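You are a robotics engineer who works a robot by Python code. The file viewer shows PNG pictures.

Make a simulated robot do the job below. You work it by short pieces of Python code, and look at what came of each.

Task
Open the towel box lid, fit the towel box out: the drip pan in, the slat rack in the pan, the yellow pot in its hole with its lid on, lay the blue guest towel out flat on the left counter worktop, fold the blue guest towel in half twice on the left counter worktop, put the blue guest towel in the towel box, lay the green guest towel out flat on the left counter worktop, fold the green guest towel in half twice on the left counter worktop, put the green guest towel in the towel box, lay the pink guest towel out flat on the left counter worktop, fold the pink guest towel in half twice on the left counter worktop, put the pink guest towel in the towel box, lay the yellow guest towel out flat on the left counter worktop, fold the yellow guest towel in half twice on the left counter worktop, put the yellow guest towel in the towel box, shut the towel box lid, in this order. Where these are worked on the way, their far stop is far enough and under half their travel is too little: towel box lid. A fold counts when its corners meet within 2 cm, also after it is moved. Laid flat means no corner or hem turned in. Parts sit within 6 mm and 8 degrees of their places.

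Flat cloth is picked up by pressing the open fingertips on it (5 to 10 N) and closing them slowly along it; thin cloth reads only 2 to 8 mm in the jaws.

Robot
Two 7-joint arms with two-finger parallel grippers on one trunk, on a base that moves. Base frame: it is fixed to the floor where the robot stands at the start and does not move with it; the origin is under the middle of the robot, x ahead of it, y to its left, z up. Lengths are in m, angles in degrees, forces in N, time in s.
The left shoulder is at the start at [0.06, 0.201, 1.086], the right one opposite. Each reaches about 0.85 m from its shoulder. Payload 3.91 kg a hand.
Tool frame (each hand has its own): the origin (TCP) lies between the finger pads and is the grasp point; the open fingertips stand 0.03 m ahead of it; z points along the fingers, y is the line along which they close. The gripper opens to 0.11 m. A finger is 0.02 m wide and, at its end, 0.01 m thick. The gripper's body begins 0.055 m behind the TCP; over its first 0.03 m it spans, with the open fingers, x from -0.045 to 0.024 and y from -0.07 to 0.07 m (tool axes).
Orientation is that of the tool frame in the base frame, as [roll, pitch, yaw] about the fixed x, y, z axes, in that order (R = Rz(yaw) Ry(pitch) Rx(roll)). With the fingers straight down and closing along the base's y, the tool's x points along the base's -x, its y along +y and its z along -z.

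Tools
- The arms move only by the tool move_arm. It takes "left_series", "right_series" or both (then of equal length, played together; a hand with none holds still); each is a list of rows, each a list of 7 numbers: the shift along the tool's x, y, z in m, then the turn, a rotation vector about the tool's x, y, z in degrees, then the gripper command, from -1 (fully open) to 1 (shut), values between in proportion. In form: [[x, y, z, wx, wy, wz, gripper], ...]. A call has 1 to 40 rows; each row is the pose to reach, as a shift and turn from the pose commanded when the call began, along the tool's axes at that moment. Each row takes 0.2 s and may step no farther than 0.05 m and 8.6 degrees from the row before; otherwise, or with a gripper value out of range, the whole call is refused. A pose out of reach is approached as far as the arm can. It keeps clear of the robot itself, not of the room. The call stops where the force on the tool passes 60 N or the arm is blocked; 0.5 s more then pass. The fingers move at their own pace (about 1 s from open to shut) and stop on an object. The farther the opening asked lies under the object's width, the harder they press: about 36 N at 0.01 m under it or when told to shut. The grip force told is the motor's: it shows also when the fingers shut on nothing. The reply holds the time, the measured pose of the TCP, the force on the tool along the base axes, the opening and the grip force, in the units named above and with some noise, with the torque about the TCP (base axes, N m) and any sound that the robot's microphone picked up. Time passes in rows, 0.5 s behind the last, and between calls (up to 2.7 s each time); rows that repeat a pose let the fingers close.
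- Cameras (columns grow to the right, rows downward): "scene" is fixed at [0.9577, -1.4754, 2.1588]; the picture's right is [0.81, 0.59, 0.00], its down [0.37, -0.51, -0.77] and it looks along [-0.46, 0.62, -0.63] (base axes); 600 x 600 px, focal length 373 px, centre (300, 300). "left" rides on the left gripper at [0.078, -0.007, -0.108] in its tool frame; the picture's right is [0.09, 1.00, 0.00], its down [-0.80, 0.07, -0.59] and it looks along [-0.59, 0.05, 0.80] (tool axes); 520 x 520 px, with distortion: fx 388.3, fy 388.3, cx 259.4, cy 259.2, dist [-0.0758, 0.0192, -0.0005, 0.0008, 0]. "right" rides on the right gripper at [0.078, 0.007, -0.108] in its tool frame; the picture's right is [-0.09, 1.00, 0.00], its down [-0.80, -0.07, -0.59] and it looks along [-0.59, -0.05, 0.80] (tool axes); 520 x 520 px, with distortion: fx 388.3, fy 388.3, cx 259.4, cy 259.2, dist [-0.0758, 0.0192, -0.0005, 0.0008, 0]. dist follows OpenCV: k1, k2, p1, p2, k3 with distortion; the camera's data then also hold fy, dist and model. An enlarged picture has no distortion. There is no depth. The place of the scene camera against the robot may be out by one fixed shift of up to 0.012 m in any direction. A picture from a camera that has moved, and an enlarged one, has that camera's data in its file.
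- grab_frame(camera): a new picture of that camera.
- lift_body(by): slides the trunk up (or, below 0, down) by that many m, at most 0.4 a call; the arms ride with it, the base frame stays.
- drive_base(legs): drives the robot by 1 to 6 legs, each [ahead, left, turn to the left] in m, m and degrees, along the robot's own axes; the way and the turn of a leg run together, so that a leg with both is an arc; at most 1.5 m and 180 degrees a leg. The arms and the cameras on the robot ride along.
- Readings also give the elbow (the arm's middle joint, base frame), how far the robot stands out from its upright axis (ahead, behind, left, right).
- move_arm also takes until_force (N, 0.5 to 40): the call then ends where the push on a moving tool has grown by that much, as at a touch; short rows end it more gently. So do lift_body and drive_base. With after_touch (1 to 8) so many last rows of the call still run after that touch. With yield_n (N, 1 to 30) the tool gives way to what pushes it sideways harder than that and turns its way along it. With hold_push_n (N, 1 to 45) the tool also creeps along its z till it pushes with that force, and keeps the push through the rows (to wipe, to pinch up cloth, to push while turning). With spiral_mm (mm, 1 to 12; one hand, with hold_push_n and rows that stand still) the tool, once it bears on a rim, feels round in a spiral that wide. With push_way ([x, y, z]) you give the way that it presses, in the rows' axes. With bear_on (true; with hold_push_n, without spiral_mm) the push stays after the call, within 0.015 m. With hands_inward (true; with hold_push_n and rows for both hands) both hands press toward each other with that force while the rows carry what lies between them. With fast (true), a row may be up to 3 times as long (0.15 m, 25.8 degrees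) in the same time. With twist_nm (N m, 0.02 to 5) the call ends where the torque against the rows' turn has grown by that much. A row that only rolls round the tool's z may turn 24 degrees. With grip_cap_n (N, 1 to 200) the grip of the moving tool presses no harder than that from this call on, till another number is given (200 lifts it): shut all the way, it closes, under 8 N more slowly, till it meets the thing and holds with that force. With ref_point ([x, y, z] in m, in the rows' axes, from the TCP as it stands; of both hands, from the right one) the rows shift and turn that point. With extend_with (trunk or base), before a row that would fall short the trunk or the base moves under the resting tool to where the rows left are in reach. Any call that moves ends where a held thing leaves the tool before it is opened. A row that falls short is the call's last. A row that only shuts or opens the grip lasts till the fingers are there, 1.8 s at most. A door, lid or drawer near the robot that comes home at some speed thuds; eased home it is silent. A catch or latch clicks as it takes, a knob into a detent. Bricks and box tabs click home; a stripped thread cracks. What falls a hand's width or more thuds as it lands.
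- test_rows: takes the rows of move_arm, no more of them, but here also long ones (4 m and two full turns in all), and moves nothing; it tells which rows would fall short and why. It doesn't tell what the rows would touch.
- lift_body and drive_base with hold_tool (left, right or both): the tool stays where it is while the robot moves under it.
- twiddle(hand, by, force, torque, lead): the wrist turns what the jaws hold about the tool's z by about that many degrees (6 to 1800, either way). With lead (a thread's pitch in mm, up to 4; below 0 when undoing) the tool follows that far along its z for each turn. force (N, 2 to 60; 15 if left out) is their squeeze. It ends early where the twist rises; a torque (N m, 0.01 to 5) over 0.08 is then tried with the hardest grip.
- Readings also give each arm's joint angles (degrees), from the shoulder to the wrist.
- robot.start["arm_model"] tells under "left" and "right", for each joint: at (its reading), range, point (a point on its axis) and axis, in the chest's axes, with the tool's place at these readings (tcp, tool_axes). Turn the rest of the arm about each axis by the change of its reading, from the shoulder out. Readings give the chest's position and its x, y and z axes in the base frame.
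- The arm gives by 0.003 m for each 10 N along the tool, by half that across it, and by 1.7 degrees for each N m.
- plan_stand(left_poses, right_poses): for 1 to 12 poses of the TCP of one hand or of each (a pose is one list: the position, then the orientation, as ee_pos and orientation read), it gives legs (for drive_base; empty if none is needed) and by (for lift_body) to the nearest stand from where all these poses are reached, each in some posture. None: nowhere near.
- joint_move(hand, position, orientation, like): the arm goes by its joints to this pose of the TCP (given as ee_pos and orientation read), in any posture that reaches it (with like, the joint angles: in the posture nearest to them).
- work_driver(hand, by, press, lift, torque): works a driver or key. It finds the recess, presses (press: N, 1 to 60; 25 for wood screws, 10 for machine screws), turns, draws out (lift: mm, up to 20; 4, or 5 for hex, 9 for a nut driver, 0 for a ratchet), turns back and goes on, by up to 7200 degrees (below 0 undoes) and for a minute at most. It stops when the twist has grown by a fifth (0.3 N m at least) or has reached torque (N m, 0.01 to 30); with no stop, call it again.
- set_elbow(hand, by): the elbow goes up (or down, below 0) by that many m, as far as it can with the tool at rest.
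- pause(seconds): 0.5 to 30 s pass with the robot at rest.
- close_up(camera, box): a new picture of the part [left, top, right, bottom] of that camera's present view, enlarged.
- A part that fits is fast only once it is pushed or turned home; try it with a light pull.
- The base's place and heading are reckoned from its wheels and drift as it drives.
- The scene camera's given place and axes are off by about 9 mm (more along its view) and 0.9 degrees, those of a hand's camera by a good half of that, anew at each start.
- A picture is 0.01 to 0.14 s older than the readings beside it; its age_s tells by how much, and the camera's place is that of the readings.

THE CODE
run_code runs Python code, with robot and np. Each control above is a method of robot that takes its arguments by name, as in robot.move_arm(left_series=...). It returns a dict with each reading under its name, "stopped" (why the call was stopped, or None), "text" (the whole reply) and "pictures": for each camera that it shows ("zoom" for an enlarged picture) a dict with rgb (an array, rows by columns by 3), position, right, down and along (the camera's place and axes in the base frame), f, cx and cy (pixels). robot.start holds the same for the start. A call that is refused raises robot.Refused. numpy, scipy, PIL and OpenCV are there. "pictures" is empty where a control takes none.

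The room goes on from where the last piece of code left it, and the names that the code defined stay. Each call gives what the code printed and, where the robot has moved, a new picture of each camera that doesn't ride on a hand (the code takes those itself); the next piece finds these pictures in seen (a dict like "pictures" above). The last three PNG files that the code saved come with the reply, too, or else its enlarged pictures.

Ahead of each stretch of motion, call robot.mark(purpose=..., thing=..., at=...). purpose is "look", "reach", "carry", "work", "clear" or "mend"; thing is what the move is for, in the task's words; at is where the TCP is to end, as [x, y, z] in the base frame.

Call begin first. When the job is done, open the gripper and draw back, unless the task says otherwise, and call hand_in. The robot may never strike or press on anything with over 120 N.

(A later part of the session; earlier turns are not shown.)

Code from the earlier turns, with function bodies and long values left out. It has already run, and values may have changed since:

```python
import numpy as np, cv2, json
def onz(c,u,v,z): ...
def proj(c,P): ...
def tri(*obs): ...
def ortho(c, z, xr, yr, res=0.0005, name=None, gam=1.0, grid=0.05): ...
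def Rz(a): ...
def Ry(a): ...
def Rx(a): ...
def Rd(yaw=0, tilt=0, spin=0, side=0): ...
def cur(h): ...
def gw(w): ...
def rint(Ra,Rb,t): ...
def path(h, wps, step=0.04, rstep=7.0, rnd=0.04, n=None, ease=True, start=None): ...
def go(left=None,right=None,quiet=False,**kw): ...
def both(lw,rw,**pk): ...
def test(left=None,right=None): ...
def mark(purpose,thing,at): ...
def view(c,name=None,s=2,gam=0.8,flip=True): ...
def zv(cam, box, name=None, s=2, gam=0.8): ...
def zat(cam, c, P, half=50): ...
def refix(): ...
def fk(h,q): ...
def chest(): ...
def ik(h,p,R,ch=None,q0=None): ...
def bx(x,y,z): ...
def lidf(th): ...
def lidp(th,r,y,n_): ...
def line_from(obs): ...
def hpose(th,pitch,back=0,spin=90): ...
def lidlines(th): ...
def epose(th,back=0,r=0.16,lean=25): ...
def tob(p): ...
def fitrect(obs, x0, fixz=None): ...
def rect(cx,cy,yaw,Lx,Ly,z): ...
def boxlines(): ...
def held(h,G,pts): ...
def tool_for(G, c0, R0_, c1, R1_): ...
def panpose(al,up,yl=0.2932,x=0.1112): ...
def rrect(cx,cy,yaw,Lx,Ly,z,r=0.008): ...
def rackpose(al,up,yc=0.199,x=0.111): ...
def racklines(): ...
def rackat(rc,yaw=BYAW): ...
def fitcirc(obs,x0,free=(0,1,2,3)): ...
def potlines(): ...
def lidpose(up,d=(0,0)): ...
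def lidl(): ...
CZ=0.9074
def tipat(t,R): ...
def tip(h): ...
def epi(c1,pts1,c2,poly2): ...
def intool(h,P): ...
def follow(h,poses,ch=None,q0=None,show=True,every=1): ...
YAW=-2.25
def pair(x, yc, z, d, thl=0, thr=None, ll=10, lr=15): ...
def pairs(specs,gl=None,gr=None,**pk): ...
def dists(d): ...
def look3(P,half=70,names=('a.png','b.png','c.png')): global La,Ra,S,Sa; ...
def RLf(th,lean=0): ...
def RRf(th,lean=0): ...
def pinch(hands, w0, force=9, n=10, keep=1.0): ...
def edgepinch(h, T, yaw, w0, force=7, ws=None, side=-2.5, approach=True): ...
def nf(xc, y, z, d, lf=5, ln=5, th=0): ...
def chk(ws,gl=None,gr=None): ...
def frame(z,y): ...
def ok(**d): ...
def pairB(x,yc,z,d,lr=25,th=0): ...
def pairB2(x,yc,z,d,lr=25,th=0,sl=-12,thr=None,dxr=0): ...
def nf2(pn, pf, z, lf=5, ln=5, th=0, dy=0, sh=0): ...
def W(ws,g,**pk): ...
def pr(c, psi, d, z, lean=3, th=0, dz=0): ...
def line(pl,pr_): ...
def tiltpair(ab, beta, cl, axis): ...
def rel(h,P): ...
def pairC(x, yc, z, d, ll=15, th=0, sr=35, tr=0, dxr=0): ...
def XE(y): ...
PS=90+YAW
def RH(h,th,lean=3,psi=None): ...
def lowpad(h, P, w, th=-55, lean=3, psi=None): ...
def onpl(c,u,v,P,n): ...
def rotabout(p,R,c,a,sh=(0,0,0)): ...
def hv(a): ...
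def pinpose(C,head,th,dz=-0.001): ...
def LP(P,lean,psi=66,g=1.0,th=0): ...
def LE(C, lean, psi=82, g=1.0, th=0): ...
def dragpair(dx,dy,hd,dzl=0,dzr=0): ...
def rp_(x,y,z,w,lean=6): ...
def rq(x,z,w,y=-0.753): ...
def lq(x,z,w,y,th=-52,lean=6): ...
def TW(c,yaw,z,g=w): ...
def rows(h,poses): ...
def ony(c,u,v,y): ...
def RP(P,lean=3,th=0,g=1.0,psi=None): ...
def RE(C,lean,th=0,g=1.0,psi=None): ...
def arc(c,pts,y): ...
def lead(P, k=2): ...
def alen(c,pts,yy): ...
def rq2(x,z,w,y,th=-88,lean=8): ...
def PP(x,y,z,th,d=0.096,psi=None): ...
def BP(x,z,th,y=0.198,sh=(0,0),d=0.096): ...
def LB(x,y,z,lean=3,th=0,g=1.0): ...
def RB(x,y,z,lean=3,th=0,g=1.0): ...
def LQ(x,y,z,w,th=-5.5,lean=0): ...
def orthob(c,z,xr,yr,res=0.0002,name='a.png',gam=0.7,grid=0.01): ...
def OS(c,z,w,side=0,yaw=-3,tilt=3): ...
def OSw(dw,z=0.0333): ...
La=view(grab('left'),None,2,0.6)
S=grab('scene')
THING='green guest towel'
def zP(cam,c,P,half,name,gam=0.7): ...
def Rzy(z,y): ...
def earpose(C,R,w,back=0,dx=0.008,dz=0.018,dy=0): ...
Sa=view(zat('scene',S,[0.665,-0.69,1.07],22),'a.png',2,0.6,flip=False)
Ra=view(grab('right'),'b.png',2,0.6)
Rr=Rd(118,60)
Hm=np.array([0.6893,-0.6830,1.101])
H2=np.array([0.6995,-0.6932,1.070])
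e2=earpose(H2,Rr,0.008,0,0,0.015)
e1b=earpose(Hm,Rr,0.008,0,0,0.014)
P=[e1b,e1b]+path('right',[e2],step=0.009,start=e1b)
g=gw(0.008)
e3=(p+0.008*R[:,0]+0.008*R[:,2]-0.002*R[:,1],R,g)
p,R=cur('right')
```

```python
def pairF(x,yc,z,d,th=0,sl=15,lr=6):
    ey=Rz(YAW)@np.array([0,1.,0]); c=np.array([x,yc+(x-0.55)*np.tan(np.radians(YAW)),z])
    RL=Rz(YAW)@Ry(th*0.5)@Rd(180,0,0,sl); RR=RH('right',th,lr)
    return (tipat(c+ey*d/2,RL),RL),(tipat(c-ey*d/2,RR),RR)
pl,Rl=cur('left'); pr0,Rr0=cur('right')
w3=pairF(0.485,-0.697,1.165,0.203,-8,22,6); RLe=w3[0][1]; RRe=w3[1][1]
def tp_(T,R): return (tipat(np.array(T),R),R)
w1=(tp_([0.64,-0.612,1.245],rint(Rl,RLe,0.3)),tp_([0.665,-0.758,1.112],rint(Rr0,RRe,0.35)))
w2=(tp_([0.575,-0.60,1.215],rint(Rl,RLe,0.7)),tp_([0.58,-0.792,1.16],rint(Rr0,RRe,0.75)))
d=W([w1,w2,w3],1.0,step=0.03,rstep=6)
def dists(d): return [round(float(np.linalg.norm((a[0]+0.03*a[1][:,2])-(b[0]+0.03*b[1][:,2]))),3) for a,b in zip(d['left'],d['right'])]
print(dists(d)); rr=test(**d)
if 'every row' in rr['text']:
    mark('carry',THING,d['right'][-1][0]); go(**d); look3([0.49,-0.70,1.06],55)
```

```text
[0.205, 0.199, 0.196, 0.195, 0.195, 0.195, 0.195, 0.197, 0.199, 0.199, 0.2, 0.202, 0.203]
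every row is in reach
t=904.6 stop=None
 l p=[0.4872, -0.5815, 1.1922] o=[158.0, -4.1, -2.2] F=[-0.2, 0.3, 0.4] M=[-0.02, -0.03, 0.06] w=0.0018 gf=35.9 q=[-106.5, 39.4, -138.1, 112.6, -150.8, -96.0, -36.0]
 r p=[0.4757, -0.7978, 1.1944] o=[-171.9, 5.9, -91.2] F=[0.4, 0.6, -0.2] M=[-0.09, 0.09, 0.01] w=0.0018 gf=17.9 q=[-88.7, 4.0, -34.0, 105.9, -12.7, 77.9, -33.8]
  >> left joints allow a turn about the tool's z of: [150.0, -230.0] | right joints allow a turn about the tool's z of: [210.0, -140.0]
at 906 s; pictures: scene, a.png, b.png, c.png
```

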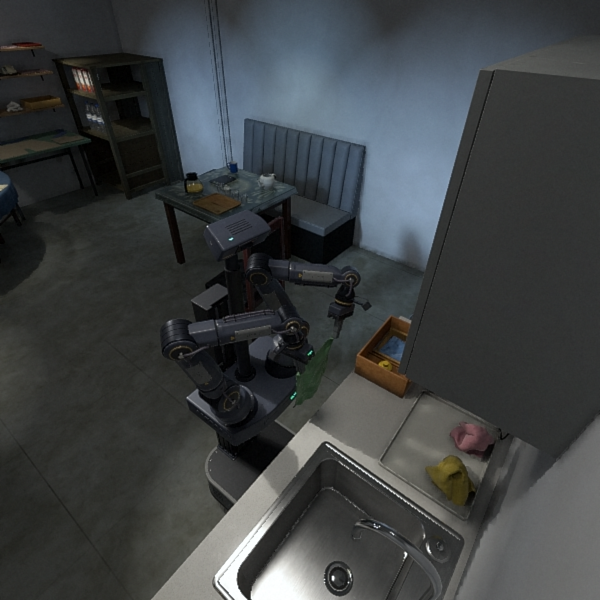

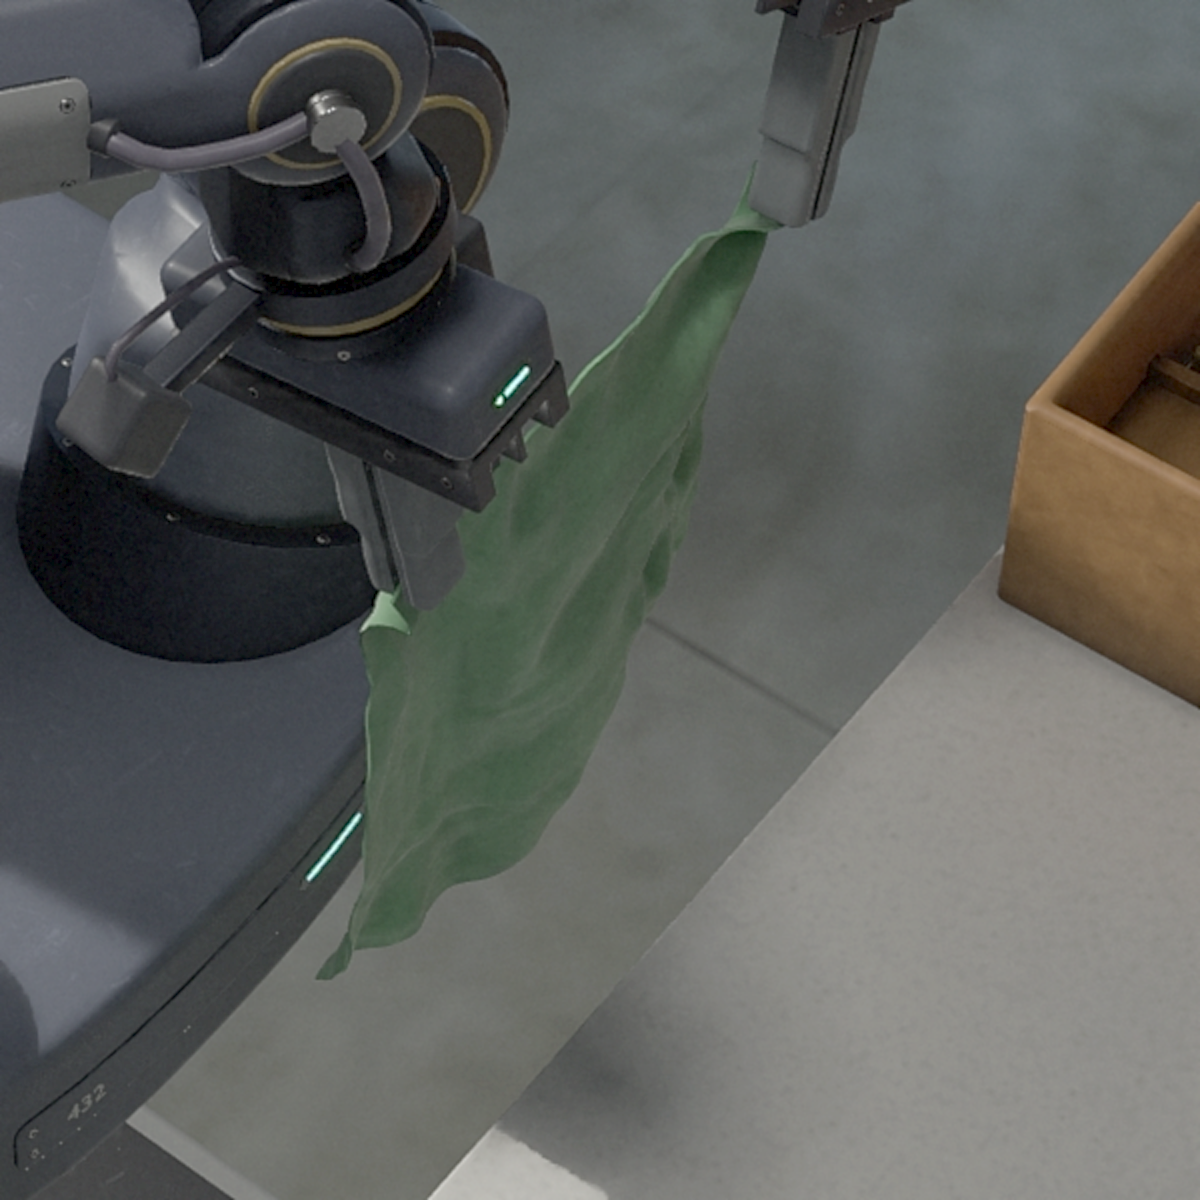

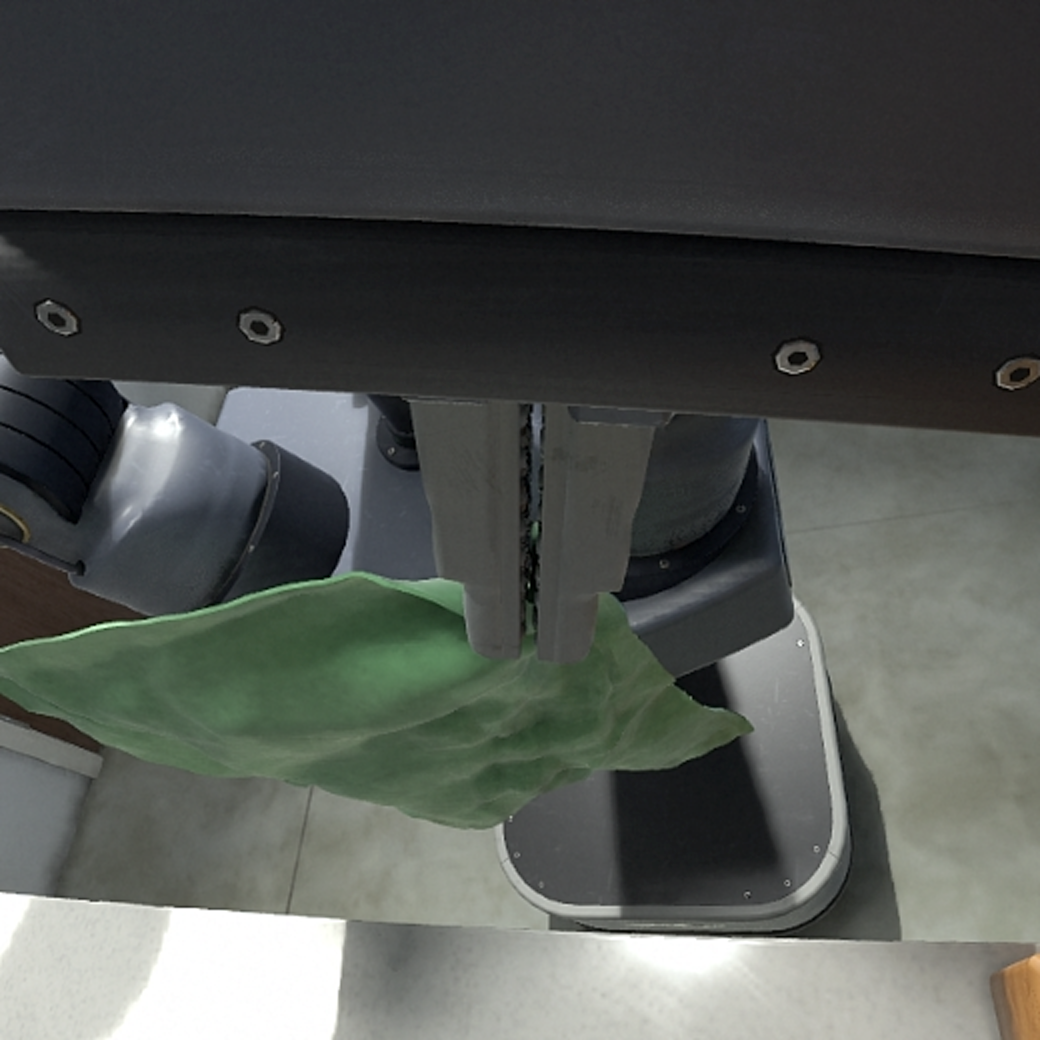

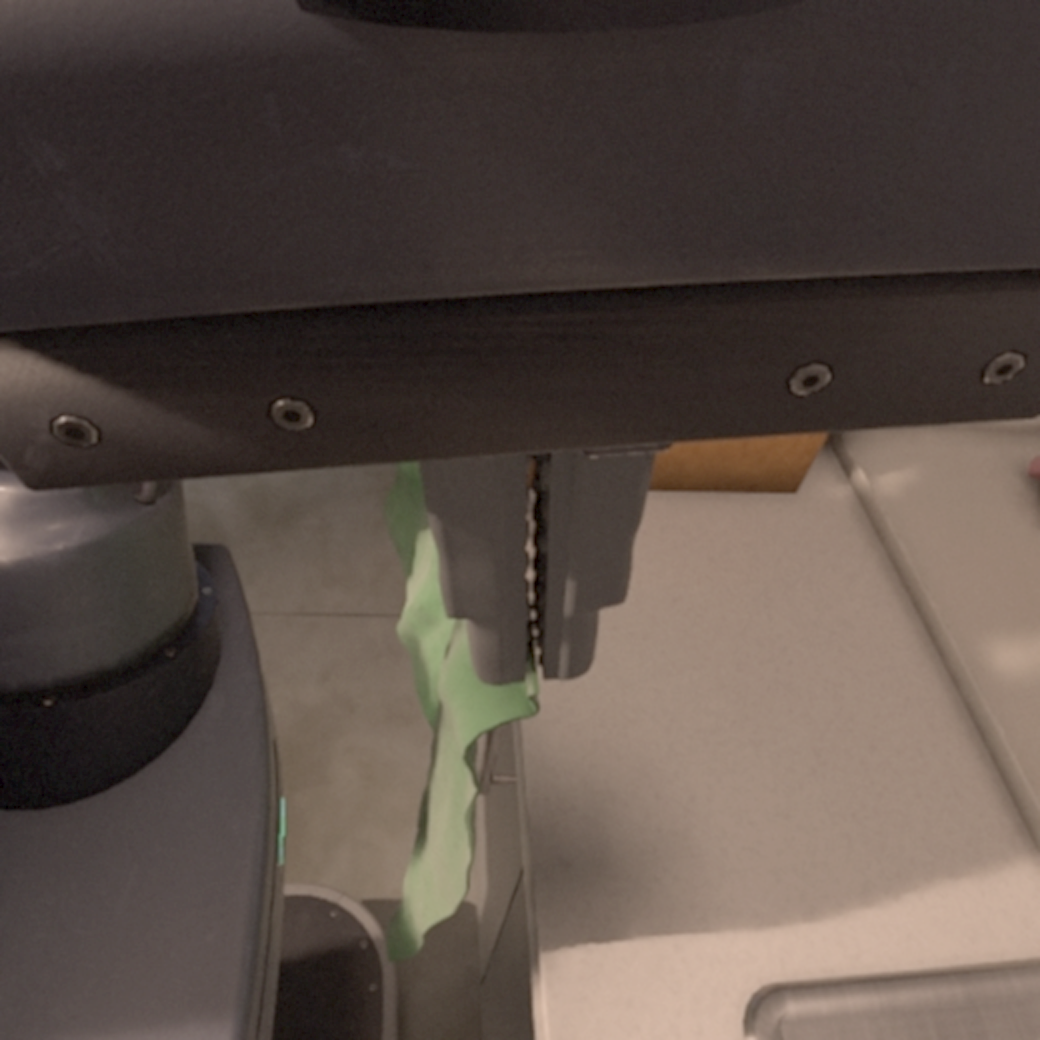

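```python
print('sink lip',[onz(Ra,u,v,CZ+0.003).round(3) for u,v in ((790,985),(1030,962))])
yc=-0.698
ws=[pairF(0.497,yc,1.09,0.204,0,16),pairF(0.55,yc,1.045,0.205,8,10),pairF(0.62,yc,1.0,0.206,15,6),pairF(0.70,yc,0.955,0.206,22,4),pairF(0.755,yc,0.928,0.206,25,4)]
d=W(ws,1.0,step=0.028,rstep=6); rr=test(**d)
if 'every row' in rr['text']:
    mark('carry',THING,d['right'][-1][0]); go(**d); look3([0.65,-0.70,0.92],55)
```

```text
sink lip [array([ 0.636, -0.824,  0.91 ]), array([ 0.767, -0.831,  0.91 ])]
every row is in reach
t=910.6 stop=None
 l p=[0.766, -0.6011, 0.9574] o=[175.9, 12.6, -2.2] F=[-0.3, -0.4, 0.3] M=[-0.1, -0.06, 0.04] w=0.0018 gf=35.8 q=[-33.4, 68.0, -69.3, 70.2, -138.0, -83.2, -24.5]
 r p=[0.764, -0.8123, 0.9552] o=[155.0, 5.5, -94.7] F=[-0.2, 1.6, -0.2] M=[-0.14, -0.02, 0.06] w=0.0018 gf=18.4 q=[-27.2, 71.1, -29.7, 45.8, 20.1, 94.7, -78.0]
  >> left joints allow a turn about the tool's z of: [160.0, -210.0] | right joints allow a turn about the tool's z of: [260.0, -100.0]
at 911 s; pictures: scene, a.png, b.png, c.png
```

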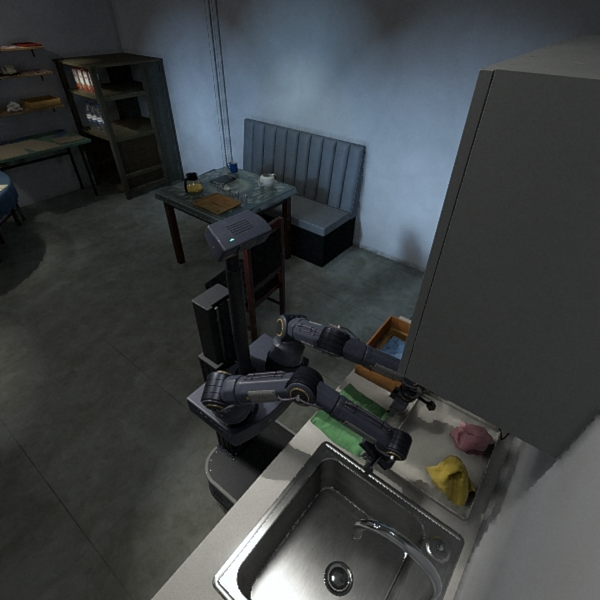

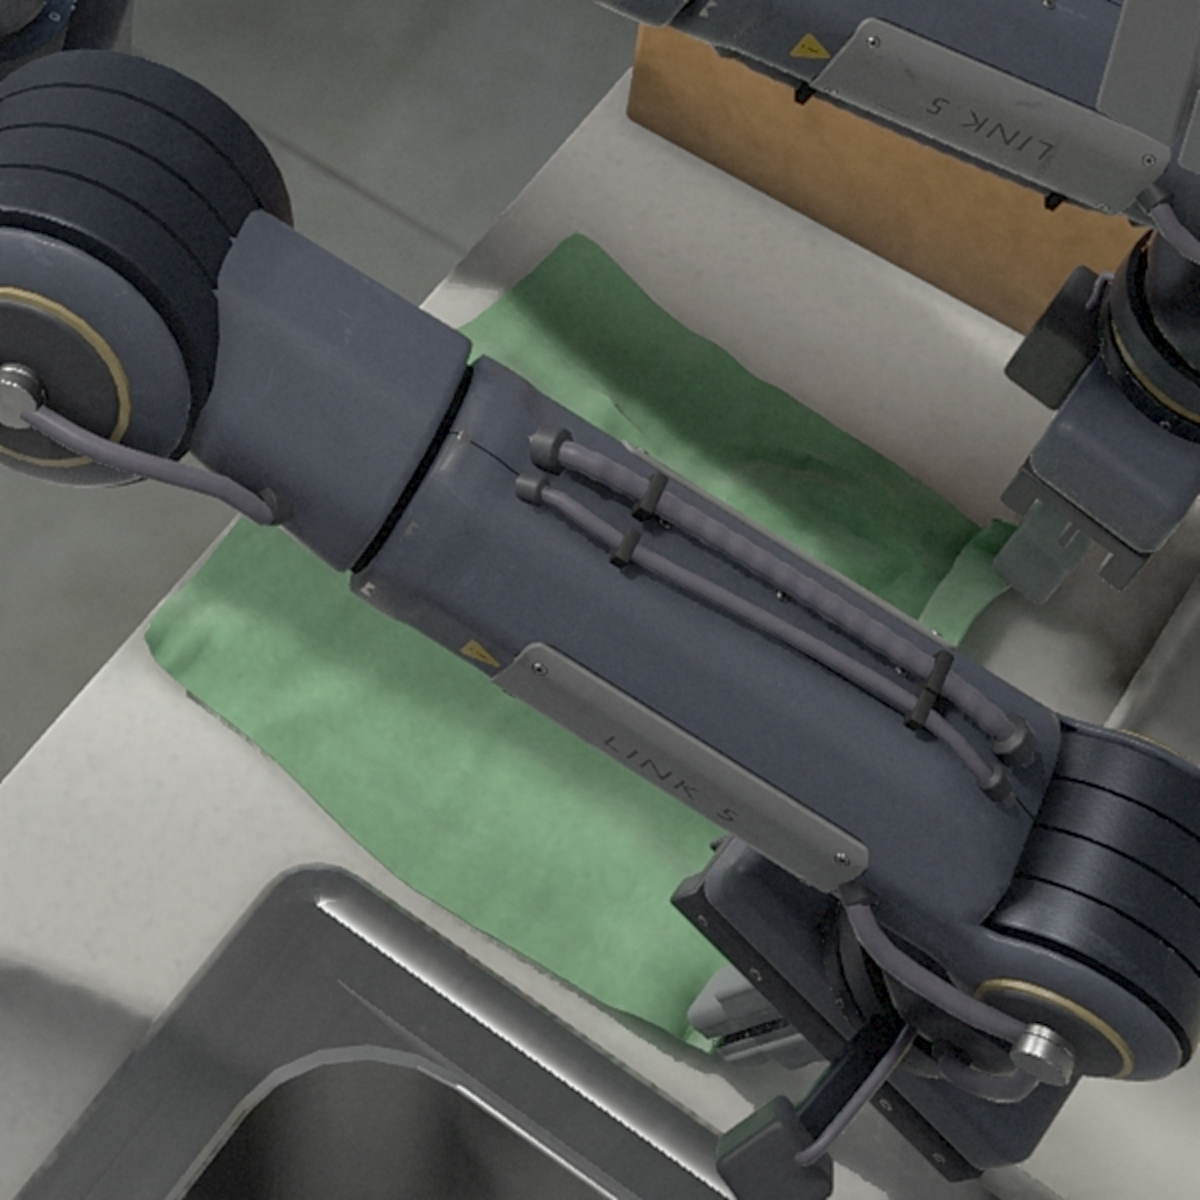

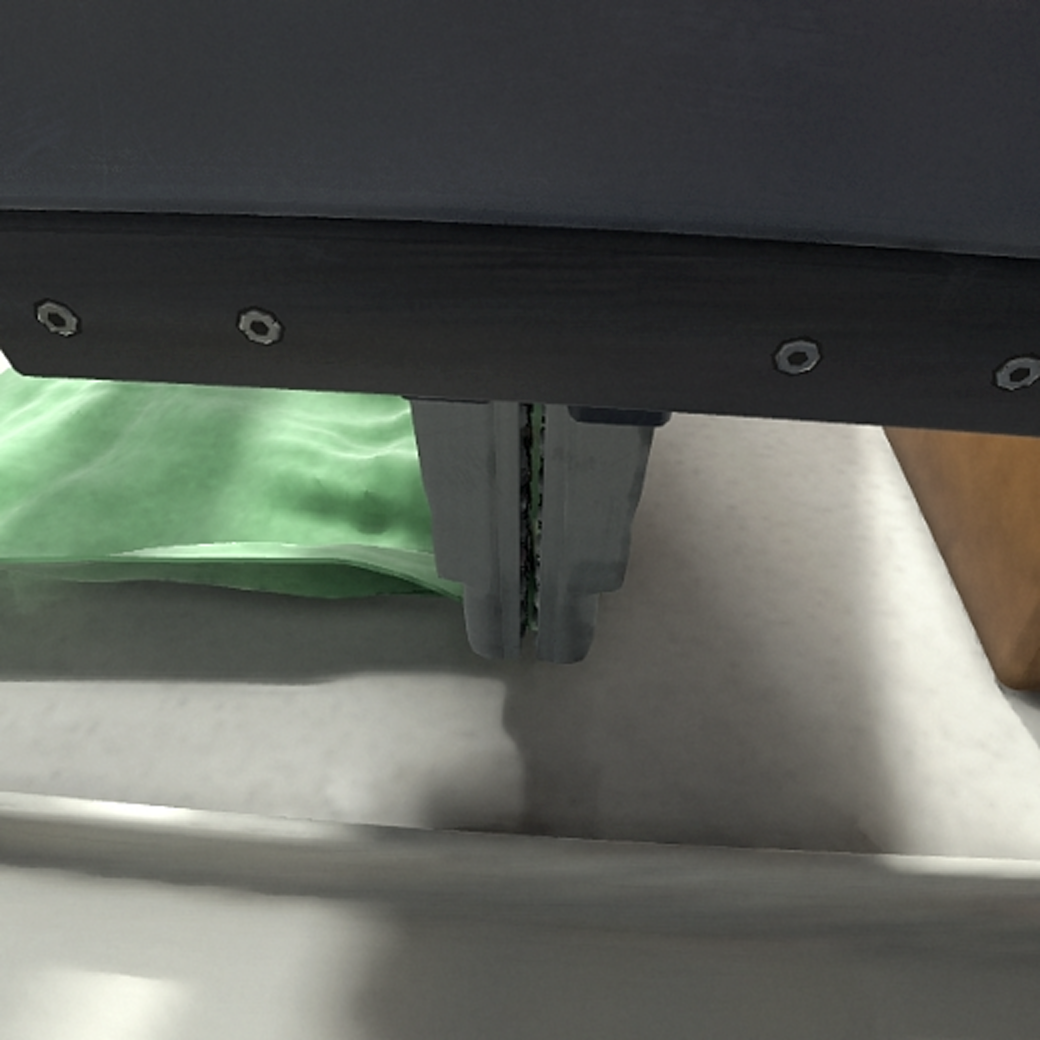

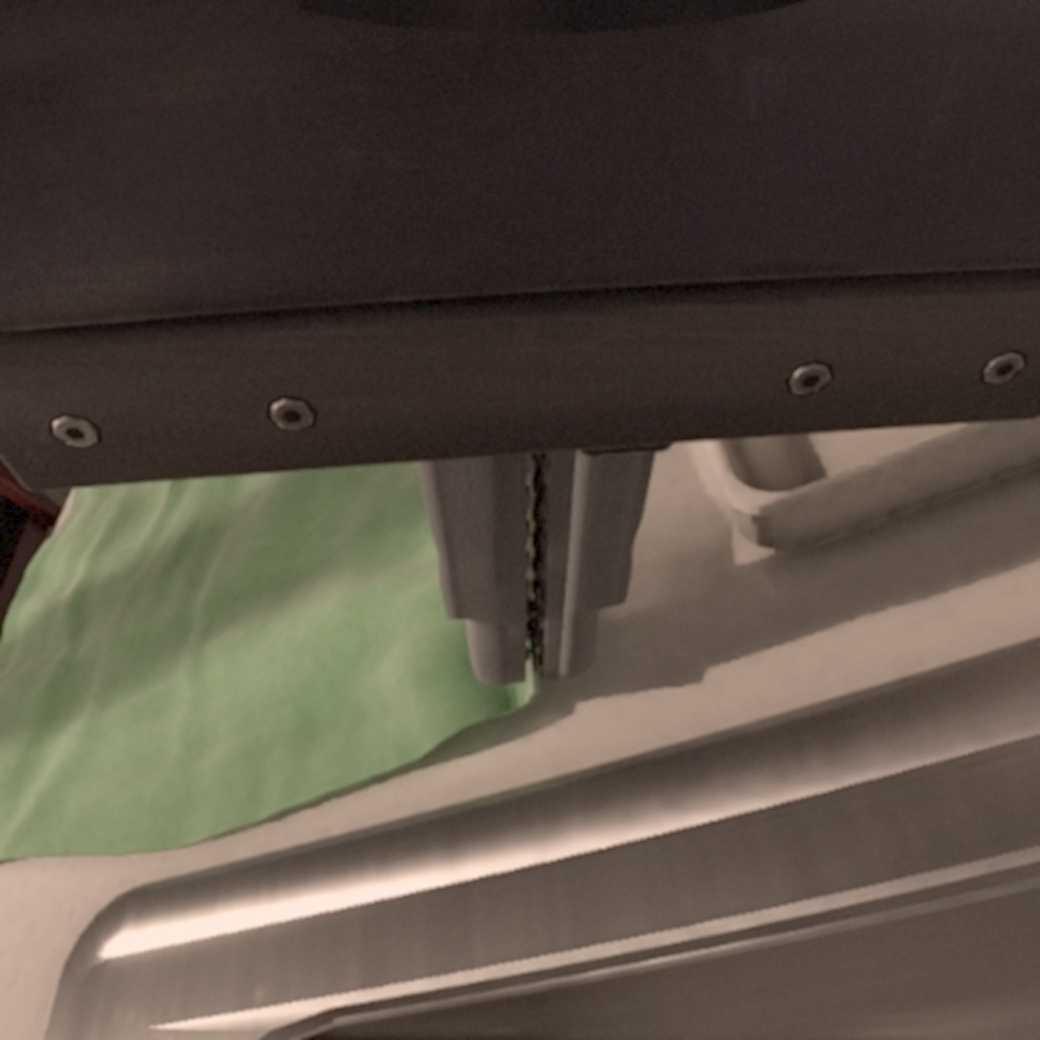

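```python
e=pairF(0.771,yc,0.919,0.204,25,4)
d=W([e],1.0,step=0.012); mark('carry',THING,e[1][0]); go(**d,quiet=True)
g=gw(0.026)
up=(tp_(tip('left')+[0.002,0.006,0.05],e[0][1]),tp_(tip('right')+[0.012,0,0.05],e[1][1]))
hov=pr([0.72,-0.70],PS,0.19,1.09,6,0)
d=both([up[0]+(g,),hov[0]+(1.0,)],[up[1]+(g,),hov[1]+(1.0,)],step=0.035)
d={'left':[e[0]+(g,)]*2+d['left'],'right':[e[1]+(g,)]*2+d['right']}
rr=test(**d)
if 'every row' in rr['text']:
    mark('clear',THING,hov[1][0]); go(**d)
    look3([0.65,-0.70,0.92],55)
```

```text
every row is in reach
t=916.1 stop=None
 l p=[0.7236, -0.6018, 1.1205] o=[179.9, 5.9, 87.7] F=[-0.1, 0.0, 0.5] M=[0.02, -0.03, 0.01] w=0.0000 gf=25.4 q=[-52.1, 61.3, -98.1, 79.1, -129.2, -94.4, 56.1]
 r p=[0.716, -0.7983, 1.1208] o=[-179.9, 6.0, -92.2] F=[0.3, 0.3, -0.2] M=[-0.06, 0.07, 0.0] w=0.0000 gf=27.9 q=[-49.6, 42.6, -36.7, 70.6, 10.9, 78.0, -72.9]
  >> left joints allow a turn about the tool's z of: [250.0, -120.0] | right joints allow a turn about the tool's z of: [100.0, -110.0] | heard: thud
at 916 s; pictures: scene, a.png, b.png, c.png
```

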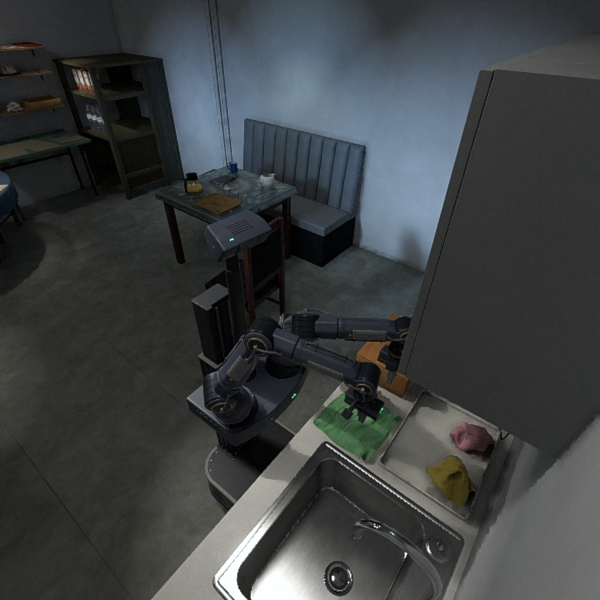

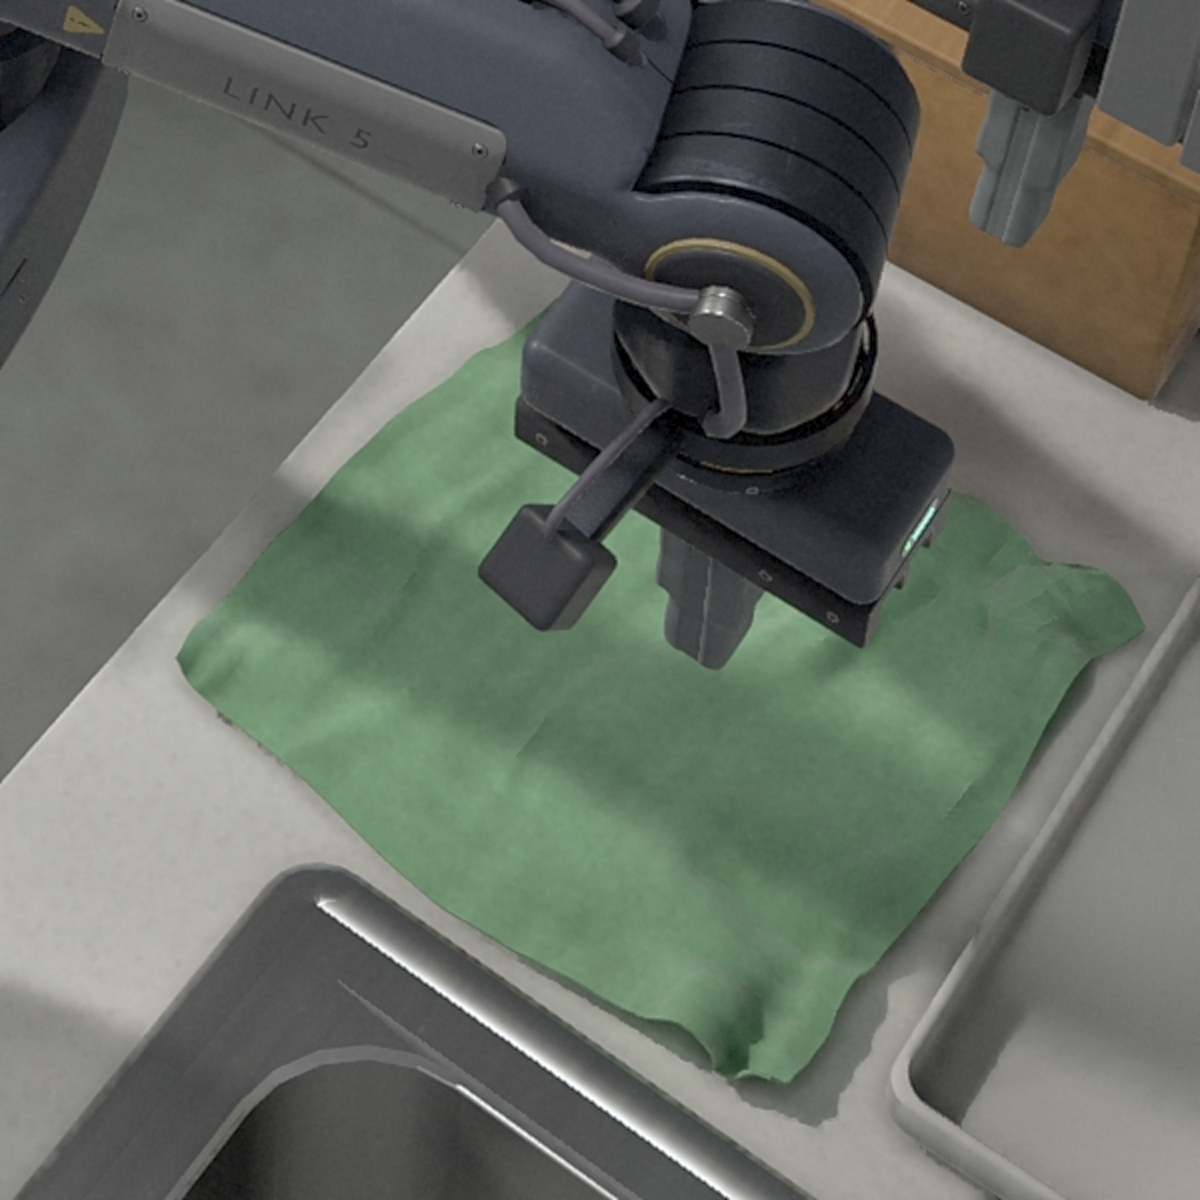

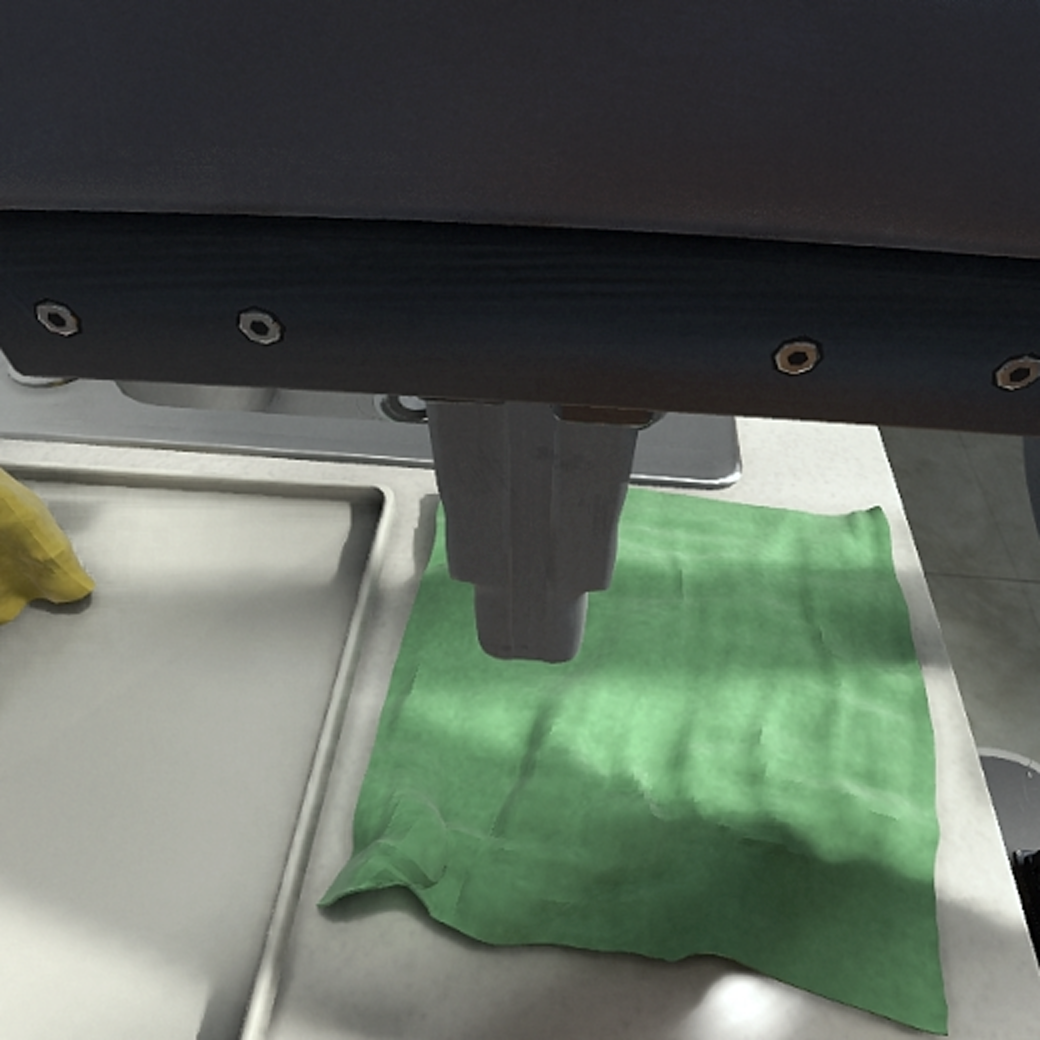

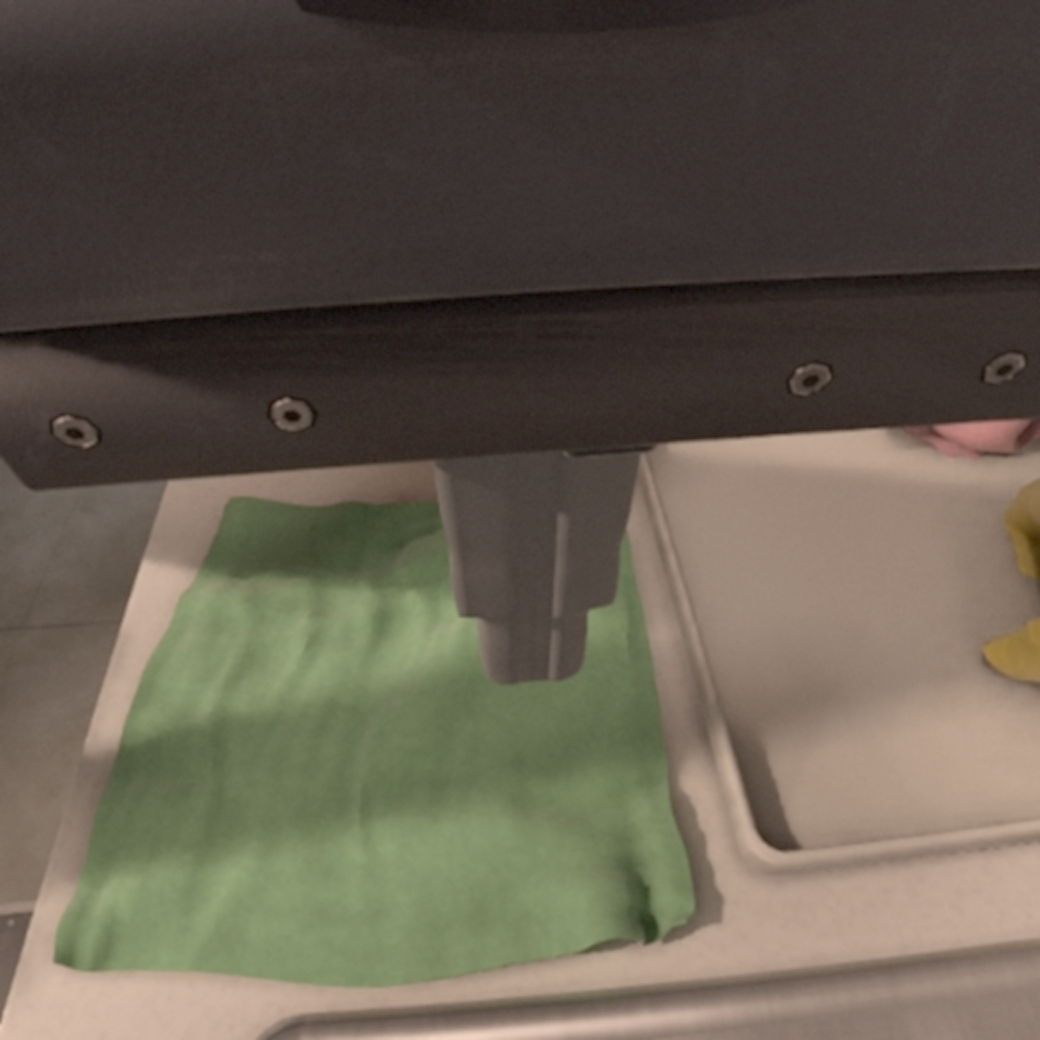

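```python
Sb=view(zat('scene',S,bx(0.08,0.15,0.1),45),'a.png',2,0.6,flip=False)
print([ (onz(Sb,0,0,CZ)).round(3)])
for nm,q in (('front right top',bx(0,0,0.11)),('front left top',bx(0,0.31,0.11)),('front right foot',bx(0,0,0)),('rear right foot',bx(0.22,0,0))): print(nm,proj(Sb,q).round(),proj(Sa,q).round())
for (p,R,g) in d['left'][::2]:
    print((p+R@np.array([0.078,-0.007,-0.108])).round(3),[(p+R@np.array([x_,y_,-0.07])).round(3).tolist() for x_,y_ in ((0.024,0.07),(0.024,-0.07))])
```

```text
[array([ 0.273, -0.095,  0.907])]
front right top [133. 732.] [654. -77.]
front left top [611. 205.] [1045. -509.]
front right foot [ 96. 966.] [624. 114.]
rear right foot [ 726. 1330.] [1139.  412.]
[ 0.881 -0.592  1.036] [[0.819, -0.669, 1.016], [0.822, -0.53, 1.006]]
[ 0.882 -0.59   1.056] [[0.819, -0.667, 1.036], [0.823, -0.527, 1.027]]
[ 0.874 -0.575  1.099] [[0.821, -0.66, 1.078], [0.807, -0.521, 1.07]]
[ 0.859 -0.556  1.117] [[0.828, -0.649, 1.094], [0.781, -0.517, 1.088]]
[ 0.837 -0.539  1.137] [[0.829, -0.636, 1.111], [0.753, -0.519, 1.108]]
[ 0.812 -0.525  1.157] [[0.826, -0.622, 1.129], [0.725, -0.525, 1.128]]
[ 0.783 -0.516  1.177] [[0.82, -0.606, 1.148], [0.699, -0.536, 1.148]]
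[ 0.753 -0.512  1.198] [[0.81, -0.59, 1.167], [0.676, -0.55, 1.167]]
[ 0.726 -0.512  1.216] [[0.798, -0.576, 1.184], [0.658, -0.565, 1.184]]
at 916 s; pictures: a.png
```

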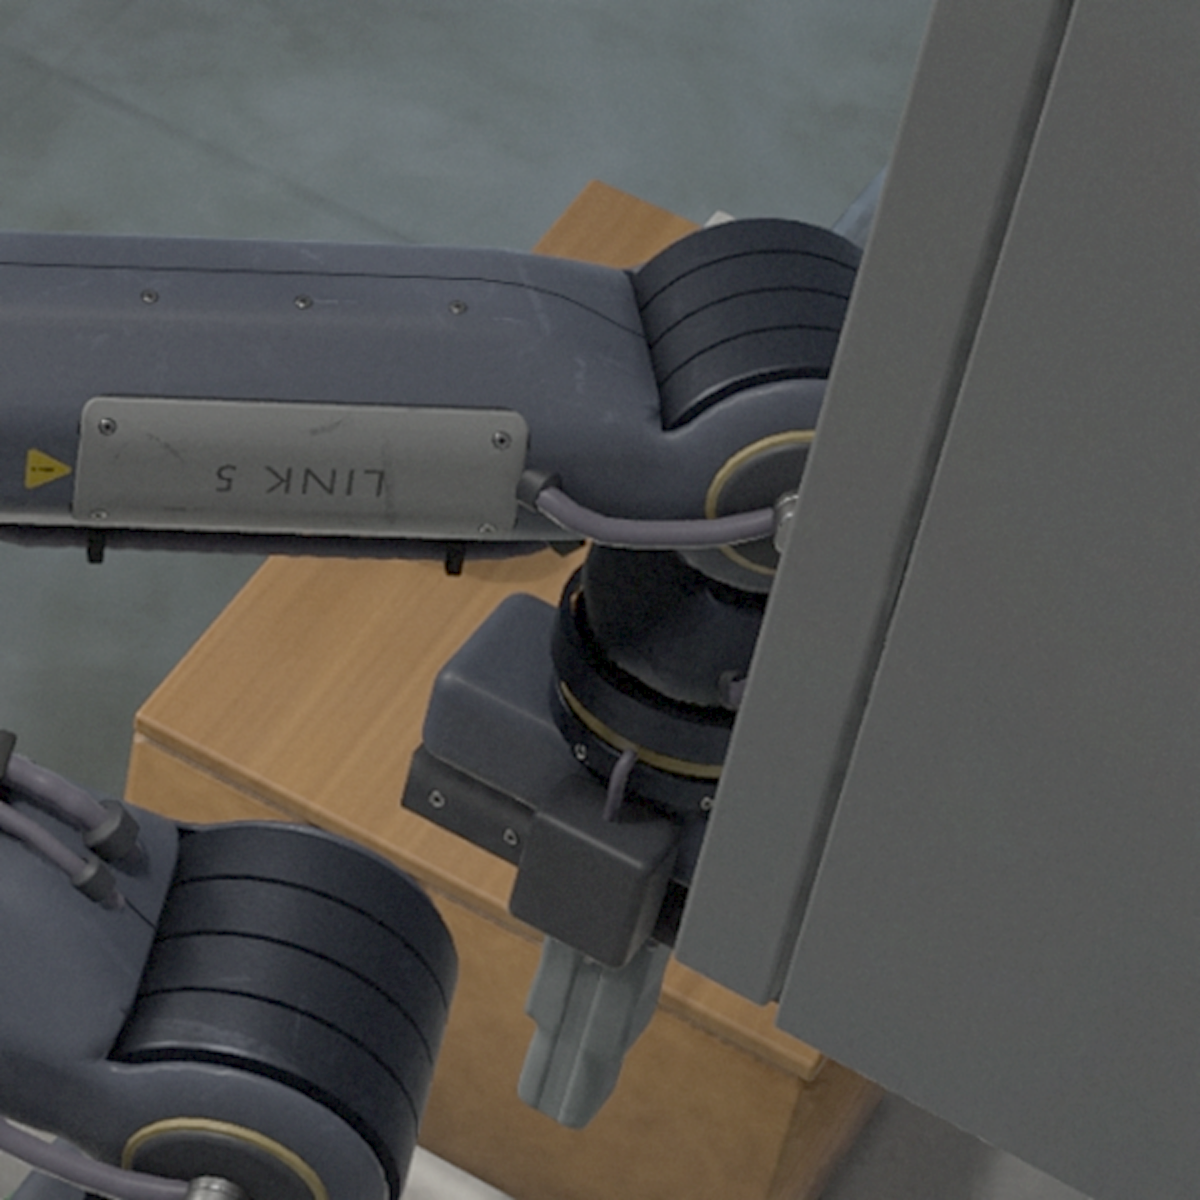

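```python
zl=zv('left',(280,720,560,1000),'b.png',2,0.7); zr=zv('right',(500,760,780,1040),'c.png',2,0.6)
ortho(La,CZ+0.002,(0.50,0.83),(-0.86,-0.54),0.0004,'a.png',0.8,0.02)
Sc=dict(Sa); 
print('far left tip',tri((La,320,906),(Sa,1143,628)),'hump',tri((La,400,884),(Sa,1095,568)))
print('near left',tri((La,947,1034),(Ra,231,498)),'near right',tri((La,880,507),(Ra,56,961)),tri((La,880,507),(Sa,177,658)))
print('far right',tri((Ra,694,912),(Sa,790,1082)))
```

```text
far left tip (array([ 0.8021, -0.5925,  0.9127]), [0.0037, 0.0037]) hump (array([ 0.7758, -0.5955,  0.9319]), [0.0093, 0.0093])
near left (array([ 0.5753, -0.5596,  0.915 ]), [0.0013, 0.0013]) near right (array([ 0.5426, -0.7997,  0.9267]), [0.0015, 0.0015]) (array([ 0.5428, -0.8032,  0.9229]), [0.0038, 0.0038])
far right (array([ 0.7812, -0.8035,  0.9009]), [0.0019, 0.0019])
at 916 s; pictures: b.png, c.png, a.png
```

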